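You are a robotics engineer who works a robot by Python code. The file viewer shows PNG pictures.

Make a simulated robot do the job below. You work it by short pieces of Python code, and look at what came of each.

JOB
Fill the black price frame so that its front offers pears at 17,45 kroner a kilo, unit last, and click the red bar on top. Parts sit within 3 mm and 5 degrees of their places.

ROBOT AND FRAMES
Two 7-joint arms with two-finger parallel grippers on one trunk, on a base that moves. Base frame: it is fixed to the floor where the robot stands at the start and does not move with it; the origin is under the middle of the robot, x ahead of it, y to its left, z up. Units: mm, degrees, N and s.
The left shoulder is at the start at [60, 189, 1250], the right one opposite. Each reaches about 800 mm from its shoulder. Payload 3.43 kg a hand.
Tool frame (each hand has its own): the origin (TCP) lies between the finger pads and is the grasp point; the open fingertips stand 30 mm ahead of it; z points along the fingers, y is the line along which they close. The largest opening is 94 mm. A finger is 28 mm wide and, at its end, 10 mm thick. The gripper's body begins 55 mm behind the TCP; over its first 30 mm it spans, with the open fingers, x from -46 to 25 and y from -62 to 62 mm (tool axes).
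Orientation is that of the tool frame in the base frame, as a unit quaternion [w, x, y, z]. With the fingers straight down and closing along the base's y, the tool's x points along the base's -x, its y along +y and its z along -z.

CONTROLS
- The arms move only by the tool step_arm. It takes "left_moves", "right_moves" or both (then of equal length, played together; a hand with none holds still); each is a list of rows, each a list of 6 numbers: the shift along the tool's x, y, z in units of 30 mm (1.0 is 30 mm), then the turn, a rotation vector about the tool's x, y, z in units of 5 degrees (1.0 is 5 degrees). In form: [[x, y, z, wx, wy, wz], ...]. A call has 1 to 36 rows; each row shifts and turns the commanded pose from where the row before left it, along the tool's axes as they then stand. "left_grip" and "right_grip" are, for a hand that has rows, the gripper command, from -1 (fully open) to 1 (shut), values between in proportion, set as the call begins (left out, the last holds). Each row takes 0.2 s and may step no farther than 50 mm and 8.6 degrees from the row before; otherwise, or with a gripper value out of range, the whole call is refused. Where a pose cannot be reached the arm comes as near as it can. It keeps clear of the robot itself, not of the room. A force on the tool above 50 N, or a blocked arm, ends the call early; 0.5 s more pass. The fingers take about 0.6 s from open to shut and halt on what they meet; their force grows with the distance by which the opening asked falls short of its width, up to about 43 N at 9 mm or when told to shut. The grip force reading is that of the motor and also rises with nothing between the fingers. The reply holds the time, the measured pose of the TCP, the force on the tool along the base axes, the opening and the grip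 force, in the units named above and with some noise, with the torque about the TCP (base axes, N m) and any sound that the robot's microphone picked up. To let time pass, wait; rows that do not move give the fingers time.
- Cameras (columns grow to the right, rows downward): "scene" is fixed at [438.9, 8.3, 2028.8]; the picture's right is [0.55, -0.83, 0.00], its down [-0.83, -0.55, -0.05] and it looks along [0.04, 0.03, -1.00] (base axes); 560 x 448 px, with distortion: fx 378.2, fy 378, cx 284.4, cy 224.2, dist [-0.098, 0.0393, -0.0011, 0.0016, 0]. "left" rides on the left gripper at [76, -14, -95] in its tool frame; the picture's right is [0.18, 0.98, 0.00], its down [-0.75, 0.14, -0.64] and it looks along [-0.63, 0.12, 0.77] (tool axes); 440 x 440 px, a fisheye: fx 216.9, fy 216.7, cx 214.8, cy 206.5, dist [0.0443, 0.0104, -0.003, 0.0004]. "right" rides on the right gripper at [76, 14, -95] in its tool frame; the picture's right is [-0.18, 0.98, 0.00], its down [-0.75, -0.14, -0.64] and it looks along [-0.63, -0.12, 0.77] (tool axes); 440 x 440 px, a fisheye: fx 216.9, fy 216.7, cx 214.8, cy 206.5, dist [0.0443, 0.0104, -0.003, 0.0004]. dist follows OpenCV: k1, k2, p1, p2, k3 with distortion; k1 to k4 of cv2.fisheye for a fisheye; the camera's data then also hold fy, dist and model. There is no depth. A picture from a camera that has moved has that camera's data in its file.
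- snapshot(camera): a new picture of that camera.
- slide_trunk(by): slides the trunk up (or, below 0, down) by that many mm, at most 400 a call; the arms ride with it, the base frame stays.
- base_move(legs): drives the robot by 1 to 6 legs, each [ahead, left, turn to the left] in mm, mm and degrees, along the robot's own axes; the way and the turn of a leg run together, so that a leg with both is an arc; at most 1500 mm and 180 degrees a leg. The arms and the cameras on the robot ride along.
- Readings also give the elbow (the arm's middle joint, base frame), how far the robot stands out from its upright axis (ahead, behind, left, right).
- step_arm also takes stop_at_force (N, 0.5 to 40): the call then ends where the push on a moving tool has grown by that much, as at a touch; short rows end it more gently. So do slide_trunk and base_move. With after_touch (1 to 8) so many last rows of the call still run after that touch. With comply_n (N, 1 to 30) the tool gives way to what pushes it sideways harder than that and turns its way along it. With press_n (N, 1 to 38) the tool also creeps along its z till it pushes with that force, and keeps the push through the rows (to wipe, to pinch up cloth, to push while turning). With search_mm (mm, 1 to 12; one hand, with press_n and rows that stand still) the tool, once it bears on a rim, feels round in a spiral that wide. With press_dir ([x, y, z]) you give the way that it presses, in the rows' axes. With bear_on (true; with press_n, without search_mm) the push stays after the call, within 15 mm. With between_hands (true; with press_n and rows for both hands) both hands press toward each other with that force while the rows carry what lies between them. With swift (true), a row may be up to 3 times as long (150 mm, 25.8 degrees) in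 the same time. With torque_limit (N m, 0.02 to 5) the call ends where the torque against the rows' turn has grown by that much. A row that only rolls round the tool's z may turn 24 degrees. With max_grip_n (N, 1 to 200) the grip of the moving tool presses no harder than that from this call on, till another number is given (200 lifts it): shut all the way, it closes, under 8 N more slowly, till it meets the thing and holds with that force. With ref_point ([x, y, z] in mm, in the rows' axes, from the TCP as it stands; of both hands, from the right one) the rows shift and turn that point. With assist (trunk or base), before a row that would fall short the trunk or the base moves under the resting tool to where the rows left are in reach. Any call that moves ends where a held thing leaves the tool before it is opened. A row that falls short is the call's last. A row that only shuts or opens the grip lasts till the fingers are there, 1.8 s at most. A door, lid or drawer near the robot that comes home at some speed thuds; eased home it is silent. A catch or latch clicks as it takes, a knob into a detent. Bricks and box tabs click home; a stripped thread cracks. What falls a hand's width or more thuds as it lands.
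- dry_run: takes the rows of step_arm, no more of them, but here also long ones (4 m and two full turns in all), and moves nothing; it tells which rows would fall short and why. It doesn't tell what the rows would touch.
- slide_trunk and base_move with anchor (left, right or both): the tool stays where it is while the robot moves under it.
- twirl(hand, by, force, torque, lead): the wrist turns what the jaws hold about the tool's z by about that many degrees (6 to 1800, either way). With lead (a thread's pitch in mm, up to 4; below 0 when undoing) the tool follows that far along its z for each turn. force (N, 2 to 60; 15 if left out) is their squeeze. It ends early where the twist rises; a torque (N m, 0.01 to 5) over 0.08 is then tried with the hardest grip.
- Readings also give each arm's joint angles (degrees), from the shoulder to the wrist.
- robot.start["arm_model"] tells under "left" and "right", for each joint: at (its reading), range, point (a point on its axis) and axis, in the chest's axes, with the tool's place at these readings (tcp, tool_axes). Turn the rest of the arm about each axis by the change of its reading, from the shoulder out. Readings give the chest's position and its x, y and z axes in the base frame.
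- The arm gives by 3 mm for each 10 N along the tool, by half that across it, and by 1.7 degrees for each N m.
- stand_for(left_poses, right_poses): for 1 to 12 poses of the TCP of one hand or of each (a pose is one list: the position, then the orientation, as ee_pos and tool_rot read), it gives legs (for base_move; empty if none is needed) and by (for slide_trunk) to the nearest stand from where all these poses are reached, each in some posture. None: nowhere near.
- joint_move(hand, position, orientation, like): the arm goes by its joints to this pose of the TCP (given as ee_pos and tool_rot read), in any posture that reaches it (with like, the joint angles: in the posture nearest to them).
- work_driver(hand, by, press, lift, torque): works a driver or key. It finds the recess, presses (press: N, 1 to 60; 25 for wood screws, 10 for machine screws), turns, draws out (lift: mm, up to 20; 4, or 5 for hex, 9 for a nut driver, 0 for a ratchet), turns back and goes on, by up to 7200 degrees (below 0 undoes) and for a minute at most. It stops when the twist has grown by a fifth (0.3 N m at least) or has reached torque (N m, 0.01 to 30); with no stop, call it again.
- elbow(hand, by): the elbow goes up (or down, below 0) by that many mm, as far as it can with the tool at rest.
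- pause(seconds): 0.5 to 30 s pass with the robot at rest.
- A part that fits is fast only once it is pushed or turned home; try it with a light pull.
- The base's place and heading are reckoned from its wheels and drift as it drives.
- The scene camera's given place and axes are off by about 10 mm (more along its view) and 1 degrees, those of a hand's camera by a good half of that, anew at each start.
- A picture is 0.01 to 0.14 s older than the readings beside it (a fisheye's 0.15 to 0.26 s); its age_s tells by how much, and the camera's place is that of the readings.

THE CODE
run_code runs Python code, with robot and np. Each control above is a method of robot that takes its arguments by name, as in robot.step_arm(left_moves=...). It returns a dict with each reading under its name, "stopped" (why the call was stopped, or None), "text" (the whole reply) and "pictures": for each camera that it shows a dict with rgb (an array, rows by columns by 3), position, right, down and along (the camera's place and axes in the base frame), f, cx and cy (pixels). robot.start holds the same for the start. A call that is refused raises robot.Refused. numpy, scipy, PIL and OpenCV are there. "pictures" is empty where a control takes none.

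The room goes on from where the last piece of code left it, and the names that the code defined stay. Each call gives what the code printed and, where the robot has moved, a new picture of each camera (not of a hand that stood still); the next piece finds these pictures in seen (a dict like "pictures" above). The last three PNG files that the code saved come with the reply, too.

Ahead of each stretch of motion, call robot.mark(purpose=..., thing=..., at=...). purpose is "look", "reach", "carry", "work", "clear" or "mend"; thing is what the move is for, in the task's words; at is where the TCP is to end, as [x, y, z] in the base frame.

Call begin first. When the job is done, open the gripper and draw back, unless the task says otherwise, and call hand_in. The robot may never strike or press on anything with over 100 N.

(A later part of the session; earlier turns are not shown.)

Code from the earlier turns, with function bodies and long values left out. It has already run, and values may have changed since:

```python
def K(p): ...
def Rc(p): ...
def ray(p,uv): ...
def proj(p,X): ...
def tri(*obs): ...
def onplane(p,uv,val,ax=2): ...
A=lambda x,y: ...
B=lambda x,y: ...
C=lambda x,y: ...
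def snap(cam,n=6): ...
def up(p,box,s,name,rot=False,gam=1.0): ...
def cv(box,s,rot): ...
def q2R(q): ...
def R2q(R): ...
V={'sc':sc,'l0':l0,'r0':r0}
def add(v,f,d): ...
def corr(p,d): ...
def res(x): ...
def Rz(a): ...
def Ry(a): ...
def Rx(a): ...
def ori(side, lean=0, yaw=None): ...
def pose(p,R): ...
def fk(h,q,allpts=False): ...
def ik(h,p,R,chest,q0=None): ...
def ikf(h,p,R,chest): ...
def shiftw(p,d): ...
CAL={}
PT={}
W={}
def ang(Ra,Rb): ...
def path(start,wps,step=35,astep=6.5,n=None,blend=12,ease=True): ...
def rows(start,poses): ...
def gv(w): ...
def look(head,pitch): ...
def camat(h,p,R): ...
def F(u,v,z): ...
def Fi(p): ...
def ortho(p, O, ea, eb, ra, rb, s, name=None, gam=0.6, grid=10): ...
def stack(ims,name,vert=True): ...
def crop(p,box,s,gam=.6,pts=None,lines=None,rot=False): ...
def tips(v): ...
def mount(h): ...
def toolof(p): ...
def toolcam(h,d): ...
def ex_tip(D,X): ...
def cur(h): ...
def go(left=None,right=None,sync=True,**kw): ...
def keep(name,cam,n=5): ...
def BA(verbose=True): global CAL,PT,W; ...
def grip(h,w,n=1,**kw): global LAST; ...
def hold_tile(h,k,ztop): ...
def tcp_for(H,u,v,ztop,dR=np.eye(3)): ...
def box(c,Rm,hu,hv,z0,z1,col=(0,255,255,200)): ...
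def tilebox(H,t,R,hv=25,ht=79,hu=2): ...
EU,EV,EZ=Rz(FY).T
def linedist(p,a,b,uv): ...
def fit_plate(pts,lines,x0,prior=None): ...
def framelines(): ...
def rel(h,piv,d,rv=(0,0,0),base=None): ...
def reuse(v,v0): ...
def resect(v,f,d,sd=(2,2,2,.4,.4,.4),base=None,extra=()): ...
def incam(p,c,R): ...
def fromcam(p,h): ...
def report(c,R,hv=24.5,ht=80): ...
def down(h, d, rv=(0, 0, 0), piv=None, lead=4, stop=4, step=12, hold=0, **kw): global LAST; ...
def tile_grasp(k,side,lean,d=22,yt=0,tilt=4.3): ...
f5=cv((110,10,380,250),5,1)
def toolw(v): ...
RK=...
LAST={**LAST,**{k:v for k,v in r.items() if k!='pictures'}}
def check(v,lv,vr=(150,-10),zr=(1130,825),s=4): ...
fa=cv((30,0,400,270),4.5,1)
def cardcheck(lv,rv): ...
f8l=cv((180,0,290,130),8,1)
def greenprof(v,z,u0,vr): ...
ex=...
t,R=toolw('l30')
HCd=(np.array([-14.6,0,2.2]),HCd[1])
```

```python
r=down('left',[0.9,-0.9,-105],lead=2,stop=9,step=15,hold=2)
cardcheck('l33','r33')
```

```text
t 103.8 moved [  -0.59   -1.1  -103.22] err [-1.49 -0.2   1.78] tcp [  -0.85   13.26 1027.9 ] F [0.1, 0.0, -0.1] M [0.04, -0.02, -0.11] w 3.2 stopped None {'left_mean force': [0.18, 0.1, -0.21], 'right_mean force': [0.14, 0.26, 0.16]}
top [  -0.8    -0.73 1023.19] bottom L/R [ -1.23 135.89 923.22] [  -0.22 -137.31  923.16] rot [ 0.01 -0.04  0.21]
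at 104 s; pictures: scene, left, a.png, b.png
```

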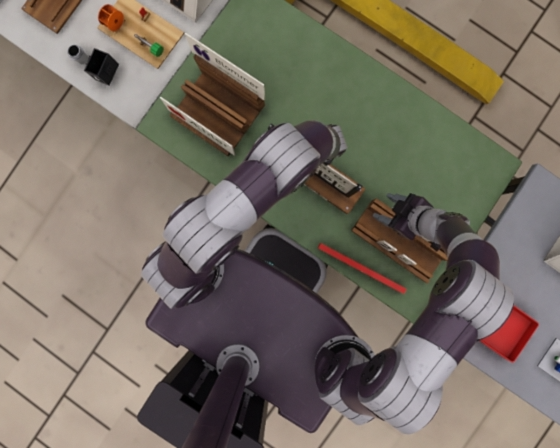

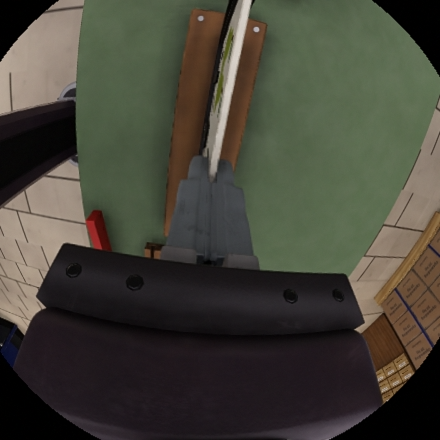

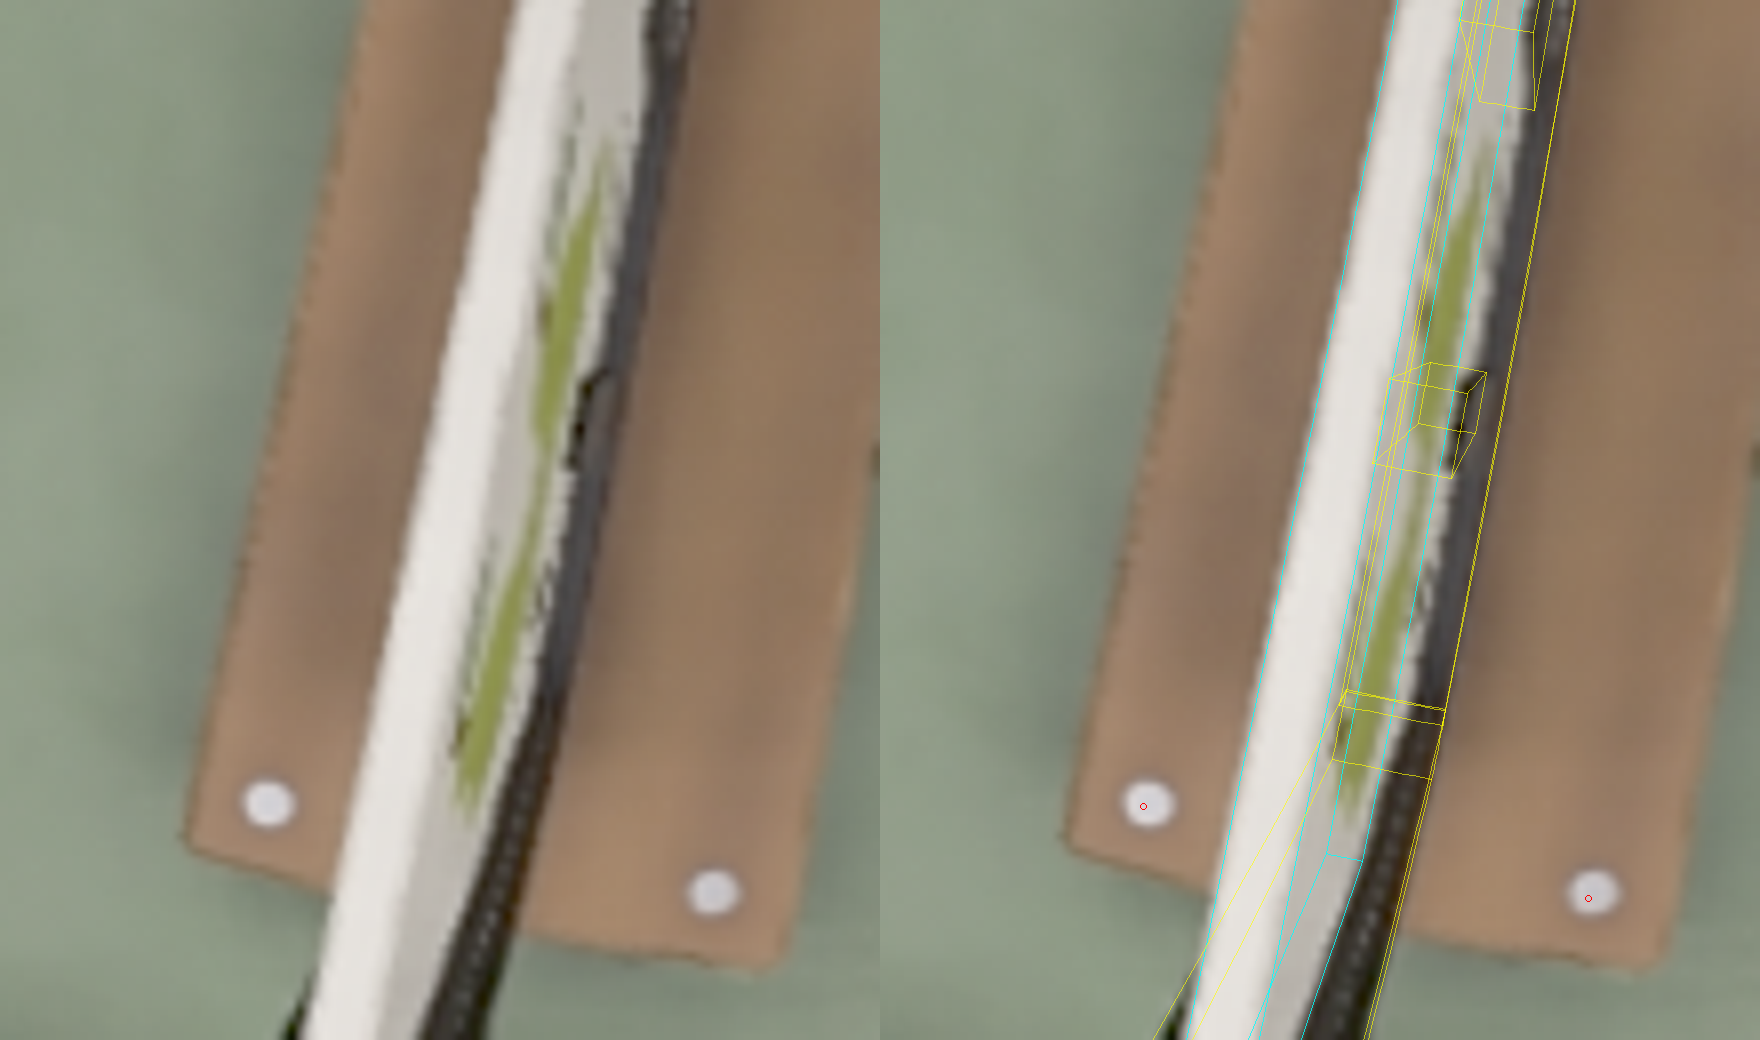

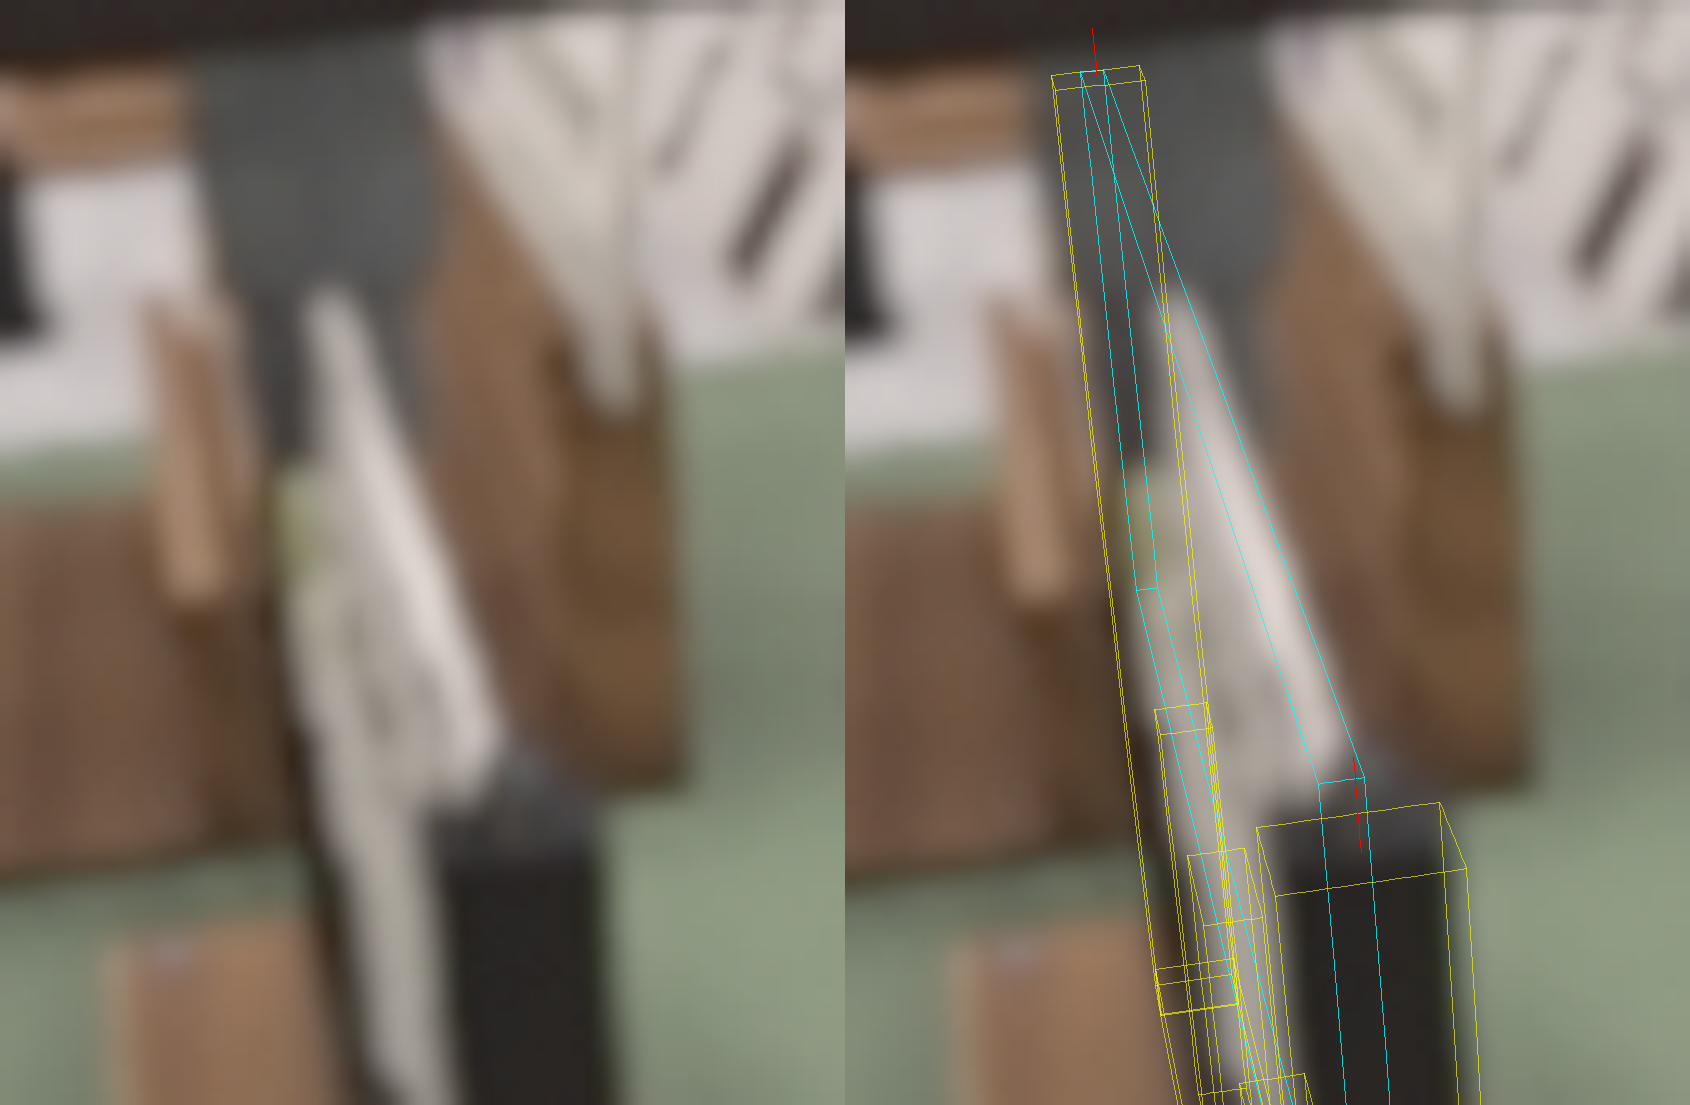

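```python
for p_,hd,pt in (([520,205,1170],-42,44),([520,200,1185],-42,42),([520,200,1160],-45,46)):
    R_=look(hd,pt); print(p_,proj(corr(camat('left',np.array(p_),R_),CAL['left']),[F(0,154,1060),F(0,-154,1060),F(0,-145,1021),F(0,145,1021),F(0,150,830),F(0,-150,830)]).round(0).tolist())
    t,R=cur('left'); go(left=[(t+[0,0,70],R),(np.array(p_,float),R_)],dry=True)
bl,br=PT['barL'],PT['barR']; print(bl,br,np.linalg.norm(bl-br),np.degrees(np.arctan2(br[0]-bl[0],bl[1]-br[1])))
for v,pts in (('r23',[(139,1119),(203,1119)]),('r11',[(305,494),(395,476)]),('r15',[(35,356),(78,343)])):
    print(v,[onplane(W[v],f5(*a),836) for a in pts])
b0=onplane(W['r23'],f5(203,1119),836)
print('bottom',onplane(W['r23'],f5(273,1069),b0[0],0))
```

```text
[520, 205, 1170] [[306.0, 134.0], [137.0, 155.0], [144.0, 136.0], [298.0, 107.0], [296.0, 16.0], [162.0, 63.0]]
15 rows: every row is in reach
[520, 200, 1185] [[308.0, 126.0], [139.0, 153.0], [146.0, 134.0], [300.0, 101.0], [295.0, 17.0], [165.0, 64.0]]
14 rows: every row is in reach
[520, 200, 1160] [[318.0, 137.0], [146.0, 156.0], [153.0, 137.0], [310.0, 108.0], [306.0, 11.0], [170.0, 61.0]]
15 rows: every row is in reach
[465.48 -81.45 835.64] [ 488.57 -388.36  835.83] 307.77265469659665 4.302900502998507
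r23 [array([ 479.92, -388.24,  836.  ]), array([ 497.81, -387.3 ,  836.  ])]
r11 [array([ 479.47, -388.37,  836.  ]), array([ 496.75, -387.97,  836.  ])]
r15 [array([458.04, -82.74, 836.  ]), array([473.55, -81.5 , 836.  ])]
bottom [ 497.81 -386.38  802.74]
at 104 s; pictures: scene
```

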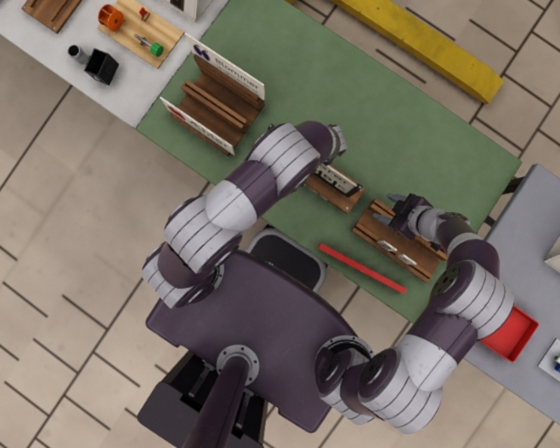

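```python
BC=np.array([477.1,-235.0,836]); BY=4.3
for lean in (-10,0):
    RB=ori(-1,lean,BY); GB=(BC-23*EZ-29.5*RB[:,2],RB)
    Rl=ori(-1,lean,0); HB=(Rl.T@(np.array([0,0,23.])+29.5*Rl[:,2]),Rl.T)
    TB=tcp_for(HB,0,0,1075)
    WR=[(GB[0]+[15,0,170],RB),(GB[0]+[0,0,75],RB)]
    print(lean,ik('right',*GB,np.array(LAST['chest position']),np.array([10,50,40,100,20,-15,-110.])))
    go(right=WR,dry=True)
    go(right=WR+[GB],dry=True)
    go(right=WR+[GB,(GB[0]+[0,0,100],RB),(F(-90,-150,1085),TB[1]),TB],dry=True,step=45)
```

```text
-10 (array([  -9.93,   78.35,   31.64,   96.53,   22.09,  -27.22, -104.14]), np.float64(0.00034125366091571936))
10 rows: every row is in reach
12 rows: every row is in reach
22 rows: right hand would fall short: row 19, 20, 21, 22 (row 19: the arm would meet the other arm; short by 25.0 mm and 0.0 degrees; no clear posture reaches the last pose from here; it does with the base 141.0 mm ahead and 141.0 to the left; it does with the tool turned by [-22.0, -20.0, 4.0] degrees about the base axes; with assist the robot looks for a place from which the rows are in reach)
0 (array([  1.57,  70.87,  44.27,  88.31,  -0.09, -23.4 , -95.8 ]), np.float64(0.00023528482615114879))
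9 rows: every row is in reach
11 rows: every row is in reach
21 rows: right hand would fall short: row 19, 20, 21 (row 19: the arm would meet the other arm; short by 35.0 mm and 0.0 degrees; no clear posture reaches the last pose from here; it does with the base 0.0 mm ahead and 100.0 to the left; with assist the robot looks for a place from which the rows are in reach)
at 104 s; pictures: scene
```

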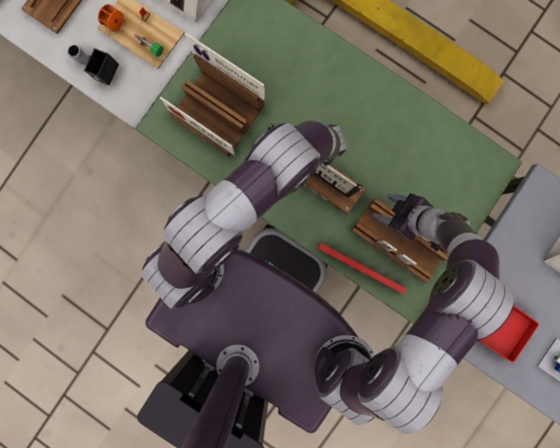

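```python
r=down('left',[0,0,-3],lead=0,stop=4,hold=1)
LW2=(np.array([520,200,1170.]),look(-45,45))
robot.mark(purpose='clear',thing='pear card',at=LW2[0].tolist())
grip('left',94)
RB=ori(-1,-10,BY); GB=(BC-23*EZ-29.5*RB[:,2],RB)
Rl=ori(-1,-10,0); HB=(Rl.T@(np.array([0,0,23.])+29.5*Rl[:,2]),Rl.T)
t,R=cur('left')
robot.mark(purpose='reach',thing='red bar',at=GB[0].tolist())
r=go(left=[(t+[0,0,70],R),LW2],right=[(GB[0]+[20,8,215],ori(-1,-6,3)),(GB[0]+[0,0,165],RB)],hold=3)
p=keep('r34','right'); q=keep('l34','left')
crop(p,(100,0,330,260),5,.7,lines=box(BC,Rz(BY),8.5,153.2,-32,0),pts=RK,rot=True).save('a.png')
crop(q,(120,0,370,190),6,.6,pts=[PT[k] for k in ('sFL','sBL','sFR','pinL','pinR','BR','BRb','comma')],rot=True).save('b.png')
```

```text
t 104.7 moved [-0.02 -0.5   0.01] err [-0.02 -0.5   3.01] tcp [  -0.87   12.76 1027.9 ] F [1.4, 0.8, 1.3] M [-0.02, -0.04, -0.01] w 3.2 stopped stopped in row 2 (left hand): the force on the tool changed by as much as was asked; the commanded pose now lies on the row's line, as far along as the tool got {'stopped in row 2 (left hand)': "the force on the tool changed by as much as was asked; the commanded pose now lies on the row's line, as far along as the tool got"}
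t 105.7 w 93.6 0.1 F [-0.2, 0.7, 0.1] M [0.0, 0.05, 0.01] None {'left_mean force': [0.06, -0.11, -0.16], 'right_mean force': [0.14, -0.02, 0.3]}
left t 109.8 pos [ 518.54  199.37 1169.73] err [-1.46 -0.63 -0.27] rot err [-0.09 -0.34  0.08] F [-0.4, 1.1, 0.6] M [0.01, 0.01, 0.04] w 93.6 0.0 q [47.7, -10.8, 67.8, 111.8, 77.0, 46.8, -164.9]
right t 109.8 pos [ 475.6  -229.72 1006.03] err [-1.11  0.18 -1.03] rot err [-0.15  0.12  0.23] F [0.7, -0.4, -0.3] M [-0.03, -0.02, -0.01] w 51.4 0.0 q [-10.0, 27.6, 57.6, 108.2, 39.6, -16.0, -123.0]
stopped None {'left_mean force': [-0.16, 0.06, 0.18], 'right_mean force': [-0.07, 0.03, -0.15], "left joints allow a turn about the tool's z of": [10.0, -360.0], "right joints allow a turn about the tool's z of": [360.0, -60.0]} chest [212.6, -40.9, 1360.2]
at 110 s; pictures: scene, right, left, a.png, b.png
```

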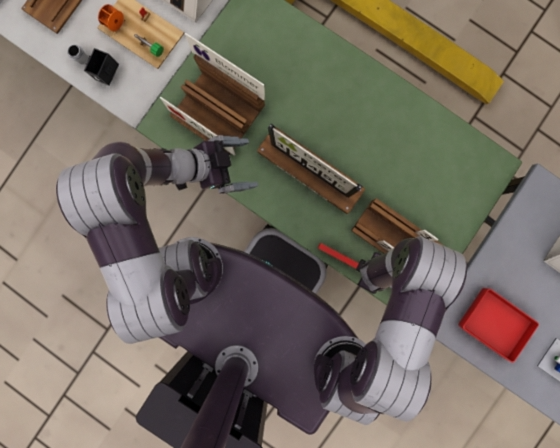

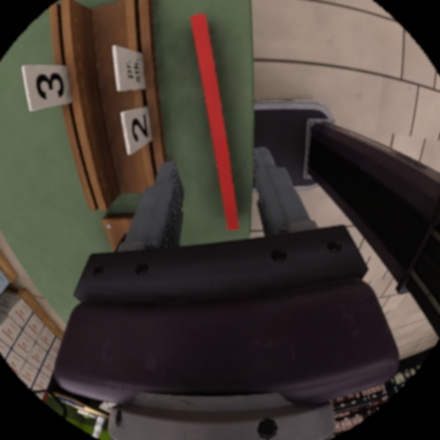

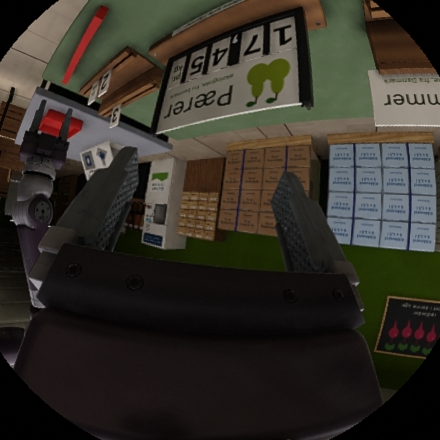

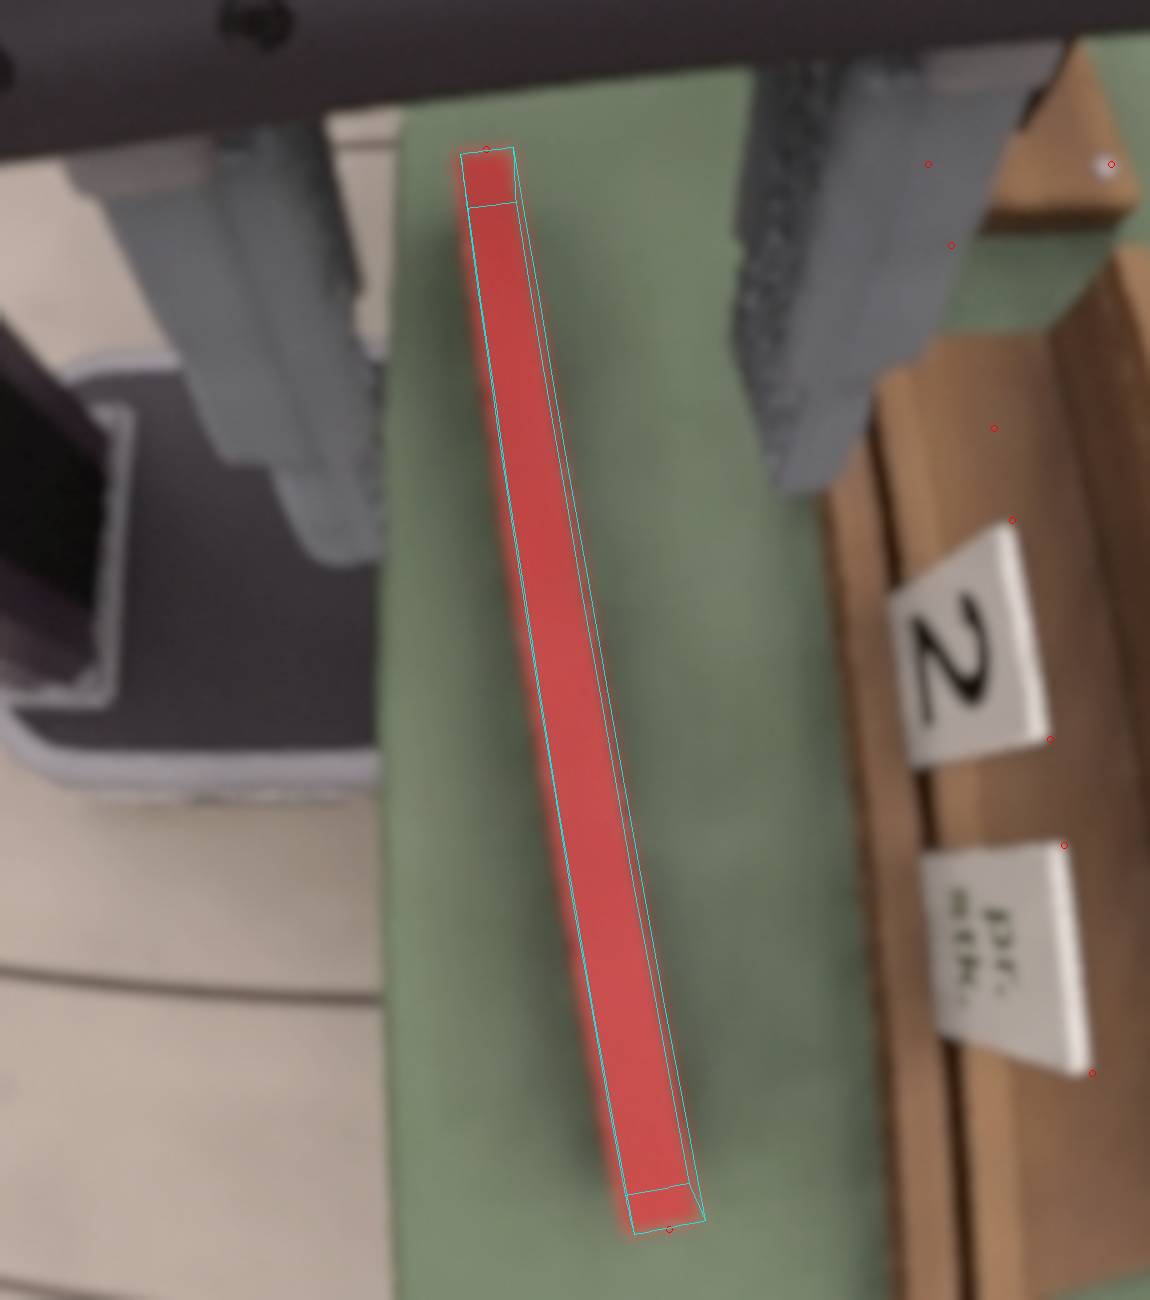

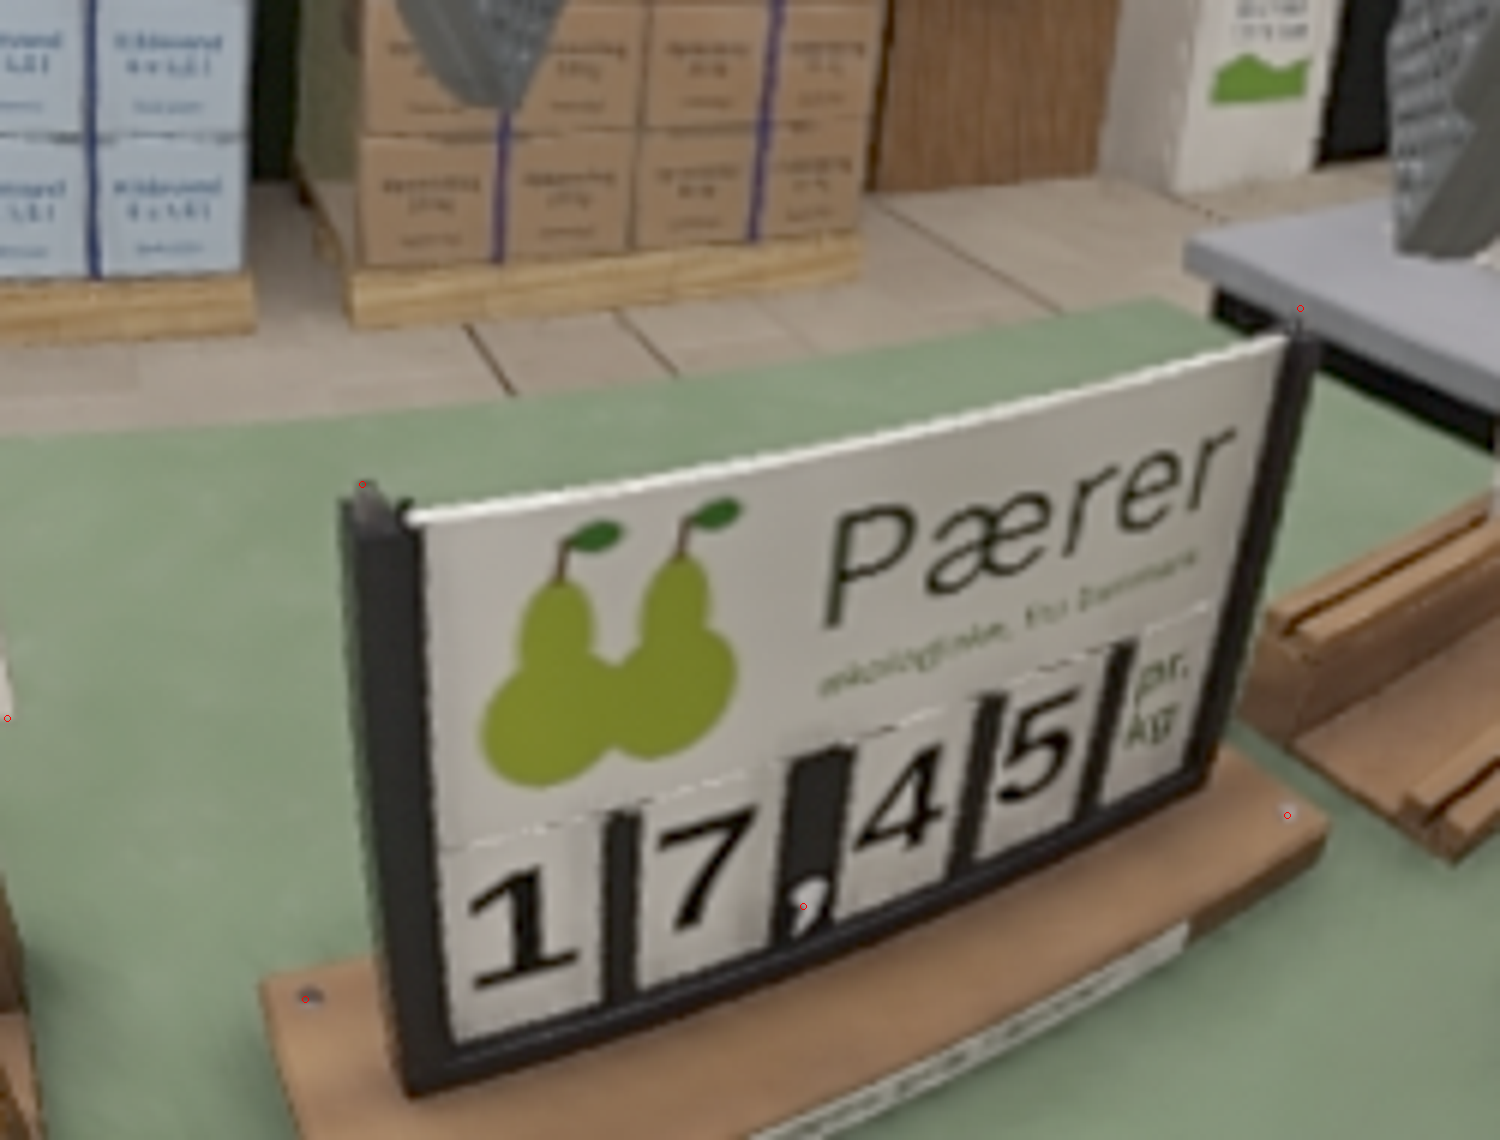

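```python
fb=cv((100,0,330,260),5,1)
p=resect('r34',fb,{'2L':(1007,521),'2R':(1043,741),'sL':(1058,840),'sR':(1083,1075),'sBR':(1104,166),'barL':(484,148),'barR':(663,1231)})
cs=np.array([onplane(p,fb(*a),836) for a in ((455,152),(513,144),(626,1238),(701,1224))]); print(cs)
BC=cs.mean(0); bl,br=cs[:2].mean(0),cs[2:].mean(0); BY=np.degrees(np.arctan2(br[0]-bl[0],bl[1]-br[1])); print(BC,BY,np.linalg.norm(bl-br))
PT2={k:onplane(p,fb(*a),888.3) for k,a in {'2L':(1007,521),'2R':(1043,741),'sL':(1058,840),'sR':(1083,1075)}.items()}
print({k:v-PT[k] for k,v in PT2.items()})
RB=ori(-1,-10,BY); GB=(BC-23*EZ-29.5*RB[:,2],RB)
t,R=toolw('r34'); bias=cur('right')[0]-t; print('bias',bias)
r=go(right=[(GB[0]+bias*[1,1,0]+[0,0,1],RB)],step=28,hold=3)
p=keep('r35','right')
crop(p,(0,0,330,260),5,.7,lines=box(BC,Rz(BY),8.7,153.2,-32,0),pts=list(PT2.values()),rot=True).save('a.png')
```

```text
r34 resect [-0.14 -0.48 -0.09 -0.05 -0.25 -0.21] world shift [ 0.12 -0.47 -0.17] res [ 0.2 -0.  -0.2  0.3  0.1 -1.1 -0.4  0.2 -0.4 -0.1  0.4 -0.1  0.1  0.3]
[[ 456.73  -82.39  836.  ]
 [ 475.44  -80.62  836.  ]
 [ 479.93 -389.38  836.  ]
 [ 497.75 -388.15  836.  ]]
[ 477.46 -235.14  836.  ] 4.234618679327756 308.101806038348
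{'2L': array([ 0.17, -0.03,  0.14]), '2R': array([-0.39, -0.24,  0.28]), 'sL': array([0.28, 1.19, 0.21]), 'sR': array([-0.54, -0.02,  0.24])}
bias [-0.66  0.42  0.1 ]
right t 111.9 pos [ 477.9  -227.54  843.86] err [1.48 2.07 0.81] rot err [ 0.02 -0.24 -0.41] F [-0.3, -0.2, 0.5] M [0.0, -0.02, -0.01] w 51.4 0.1 q [-10.4, 62.9, 61.8, 72.6, 31.9, -19.1, -113.9]
stopped None {'left_mean force': [0.06, 0.3, 0.14], 'right_mean force': [-0.13, -0.11, -0.7], "right joints allow a turn about the tool's z of": [330.0, -60.0]} chest [212.7, -40.8, 1360.2]
at 112 s; pictures: scene, right, a.png
```

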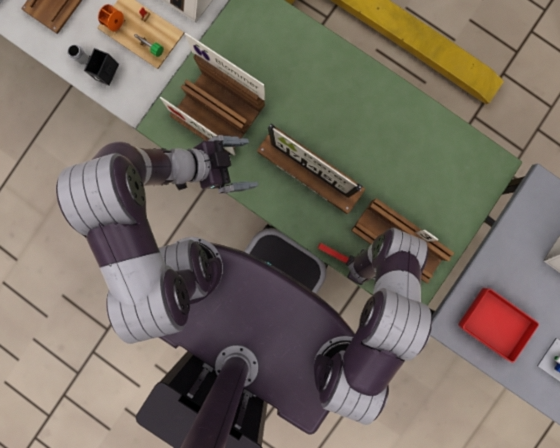

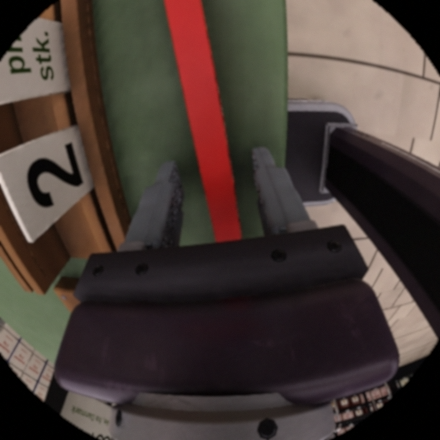

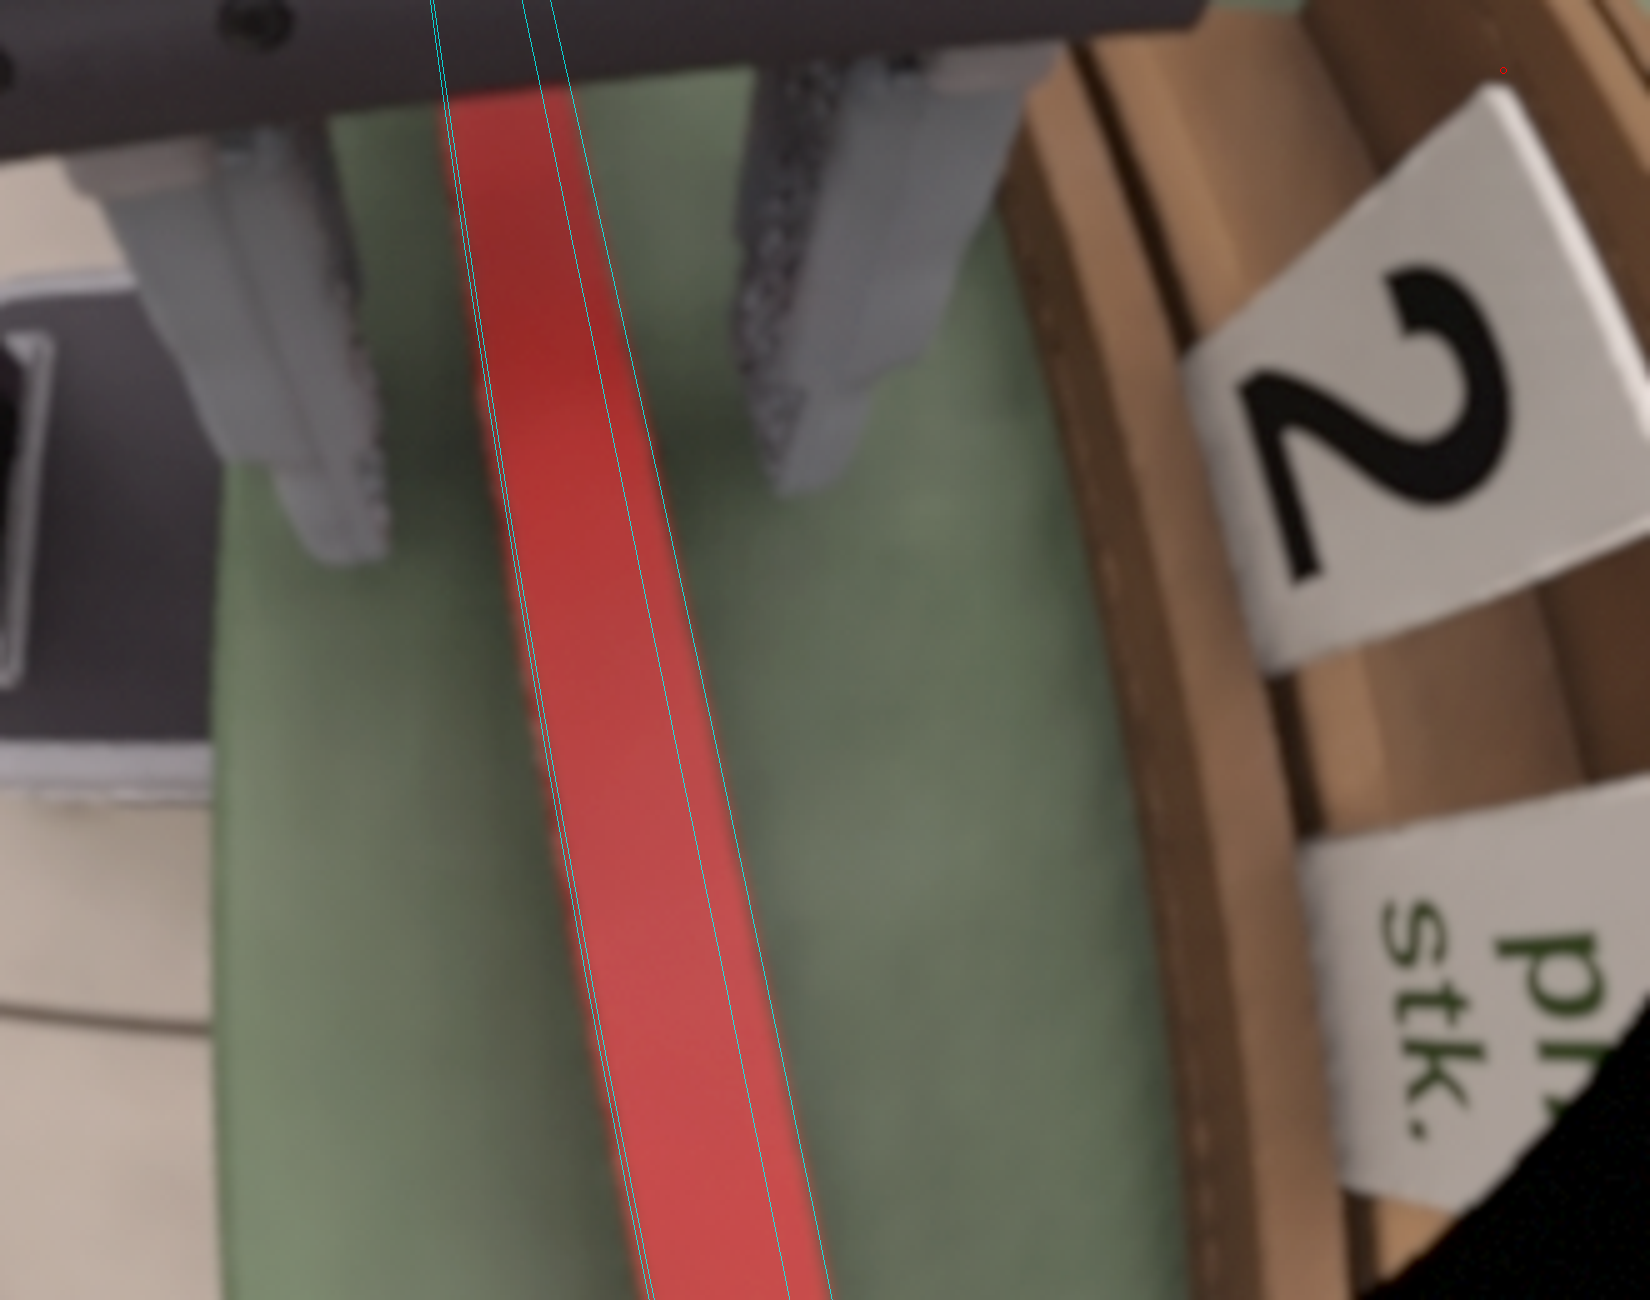

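```python
fc=cv((0,0,330,260),5,1)
ex=[(PT2['2L'],(1497,88))]+[(onplane(W['r34'],fb(*a),821.5),b) for a,b in (((888,597),(1182,355)),((916,771),(1265,677)),((921,855),(1298,843)),((938,1032),(1345,1188)))]
print([Fi(e[0]) for e in ex])
resect('r35',fc,{},sd=(2,2,2,.25,.25,.25),extra=ex)
t,R=toolw('r35'); a=R.T@(BC-t); print('bar top centre in tool',a,HB[0])
grip('right',0,n=1)
a[1]=0; HB=(a,HB[1])
t,R=cur('right')
TB=tcp_for(HB,0,2,1076)
WR=[(t+[0,0,110],R),(F(-110,-200,1085),ori(-1,-10,0)),(F(-12,-15,1106),TB[1]),(TB[0]+[0,0,12],TB[1]),TB]
d=go(right=WR,dry=True,step=35)
print([[Fi(p_+R_@(HB[0]+HB[1]@np.array([0,s*154,-32]))).round(0).tolist() for s in (1,-1)] for p_,R_ in path(cur('right'),WR,35)])
```

```text
[array([ -63.45, -306.25,  888.3 ]), array([ -72.59, -307.58,  821.5 ]), array([ -71.18, -357.06,  821.5 ]), array([ -72.52, -379.94,  821.5 ]), array([ -72.66, -428.08,  821.5 ])]
r35 resect [ 0.97  0.83 -2.09 -0.24  0.11  0.07] world shift [-1.05 -0.27  2.19] res [-0.3  0.9  0.8 -1.7 -1.4 -0.6  0.1  0.   0.4  1. ]
bar top centre in tool [ 6.04 -0.27 11.48] [3.99 0.   6.85]
t 112.8 w 17.6 42.9 F [-0.6, 1.4, 3.9] M [0.15, -0.02, 0.03] None {'left_mean force': [0.05, -0.06, -0.06], 'right_mean force': [-0.11, -0.32, 1.38]}
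17 rows: right hand would fall short: row 9, 10, 11, 12, 13, 14, 15, 16 (row 9: joint 7 at its end (1 is at the shoulder); short by 17.0 mm and 0.0 degrees; another posture of the arm reaches the last pose; with assist the robot looks for a place from which the rows are in reach)
[[[-182.0, -161.0, 819.0], [-147.0, -467.0, 819.0]], [[-182.0, -161.0, 853.0], [-147.0, -467.0, 853.0]], [[-182.0, -161.0, 886.0], [-147.0, -467.0, 886.0]], [[-178.0, -155.0, 917.0], [-145.0, -462.0, 917.0]], [[-166.0, -136.0, 943.0], [-137.0, -443.0, 943.0]], [[-154.0, -116.0, 967.0], [-129.0, -423.0, 967.0]], [[-142.0, -95.0, 992.0], [-120.0, -403.0, 992.0]], [[-129.0, -75.0, 1017.0], [-112.0, -383.0, 1017.0]], [[-116.0, -54.0, 1039.0], [-103.0, -361.0, 1039.0]], [[-100.0, -26.0, 1046.0], [-89.0, -333.0, 1046.0]], [[-84.0, 4.0, 1049.0], [-74.0, -304.0, 1049.0]], [[-67.0, 34.0, 1053.0], [-60.0, -274.0, 1053.0]], [[-50.0, 63.0, 1056.0], [-45.0, -245.0, 1056.0]], [[-34.0, 93.0, 1059.0], [-31.0, -215.0, 1059.0]], [[-17.0, 122.0, 1062.0], [-16.0, -186.0, 1062.0]], [[-3.0, 149.0, 1055.0], [-3.0, -159.0, 1055.0]], [[-0.0, 156.0, 1044.0], [-0.0, -152.0, 1044.0]]]
at 113 s; pictures: scene, right
```

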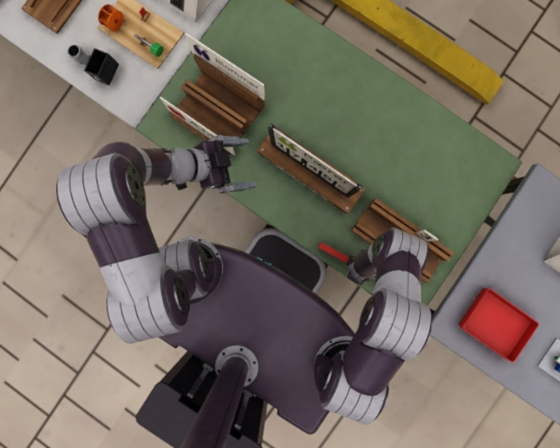

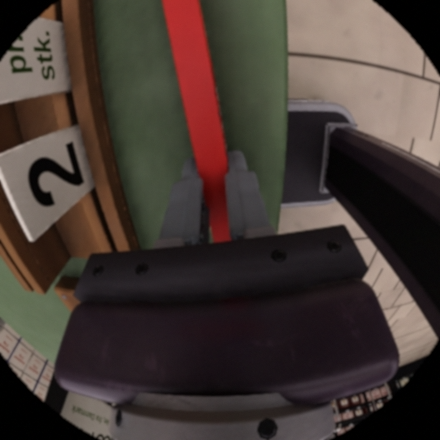

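```python
WR=[(t+[0,0,45],R),(F(-155,-290,990),ori(-1,0,3)),(F(-85,-170,1105),ori(-1,0,0)),(F(-12,-15,1112),TB[1]),(TB[0]+[0,0,12],TB[1]),TB]
d=go(right=WR,dry=True,step=35)
d2=go(right=WR+[(TB[0]-[0,0,25],TB[1])],dry=True,step=35)
print([[Fi(p_+R_@(HB[0]+HB[1]@np.array([0,s*154,-32]))).round(0).tolist() for s in (1,-1)] for p_,R_ in path(cur('right'),WR,35)])
def barcheck(rv,lv):
    p=keep(rv,'right',8); q=keep(lv,'left',8); t,R=V[rv]['tcp'],V[rv]['R']
    L=tilebox(HB,t,R,153.7,32,8.8)
    crop(p,(120,0,320,200),7,.6,lines=L,pts=[PT['sFR'],PT['sBR']],rot=True).save('a.png')
    crop(q,(120,0,350,175),7,.6,pts=[PT[k] for k in ('sFL','sBL','sFR','comma')],rot=True).save('b.png')
    report(t+R@HB[0],R@HB[1],144.7,32)
if 'every row' in d['text']:
    robot.mark(purpose='carry',thing='red bar',at=tcp_for(HB,0,2,1058)[0].tolist())
    r=go(right=WR,step=35,hold=3)
    barcheck('r36','l36')
```

```text
17 rows: every row is in reach
18 rows: every row is in reach
[[[-182.0, -161.0, 819.0], [-147.0, -467.0, 819.0]], [[-181.0, -159.0, 854.0], [-147.0, -466.0, 851.0]], [[-177.0, -152.0, 896.0], [-145.0, -458.0, 875.0]], [[-173.0, -145.0, 938.0], [-142.0, -449.0, 899.0]], [[-167.0, -135.0, 976.0], [-138.0, -437.0, 922.0]], [[-153.0, -114.0, 999.0], [-127.0, -416.0, 945.0]], [[-138.0, -91.0, 1020.0], [-115.0, -393.0, 967.0]], [[-123.0, -68.0, 1042.0], [-104.0, -371.0, 988.0]], [[-109.0, -46.0, 1063.0], [-92.0, -348.0, 1010.0]], [[-94.0, -22.0, 1084.0], [-80.0, -325.0, 1030.0]], [[-79.0, 6.0, 1086.0], [-67.0, -299.0, 1041.0]], [[-63.0, 36.0, 1082.0], [-54.0, -270.0, 1047.0]], [[-47.0, 65.0, 1078.0], [-41.0, -242.0, 1054.0]], [[-31.0, 95.0, 1074.0], [-28.0, -213.0, 1061.0]], [[-16.0, 124.0, 1070.0], [-15.0, -184.0, 1067.0]], [[-3.0, 150.0, 1057.0], [-3.0, -158.0, 1057.0]], [[-0.0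, 156.0, 1044.0], [-0.0, -152.0, 1044.0]]]
right t 117.5 pos [ 657.24   81.49 1085.53] err [ 0.    0.26 -0.73] rot err [ 0.02 -0.03  0.06] F [0.7, -0.4, -0.7] M [0.05, -0.01, -0.02] w 17.6 42.5 q [-41.8, 54.7, 26.7, 49.9, -8.6, 55.9, -40.7]
stopped None {'left_mean force': [-0.22, -0.05, 0.12], 'right_mean force': [-0.2, 0.16, -0.98], "right joints allow a turn about the tool's z of": [210.0, -130.0]} chest [213.7, -38.1, 1358.1]
top [   0.01    2.26 1075.27] bottom L/R [  -0.13  146.98 1043.33] [   0.18 -142.42 1043.21] rot [ 0.02 -0.03  0.06]
at 117 s; pictures: scene, right, a.png, b.png
```

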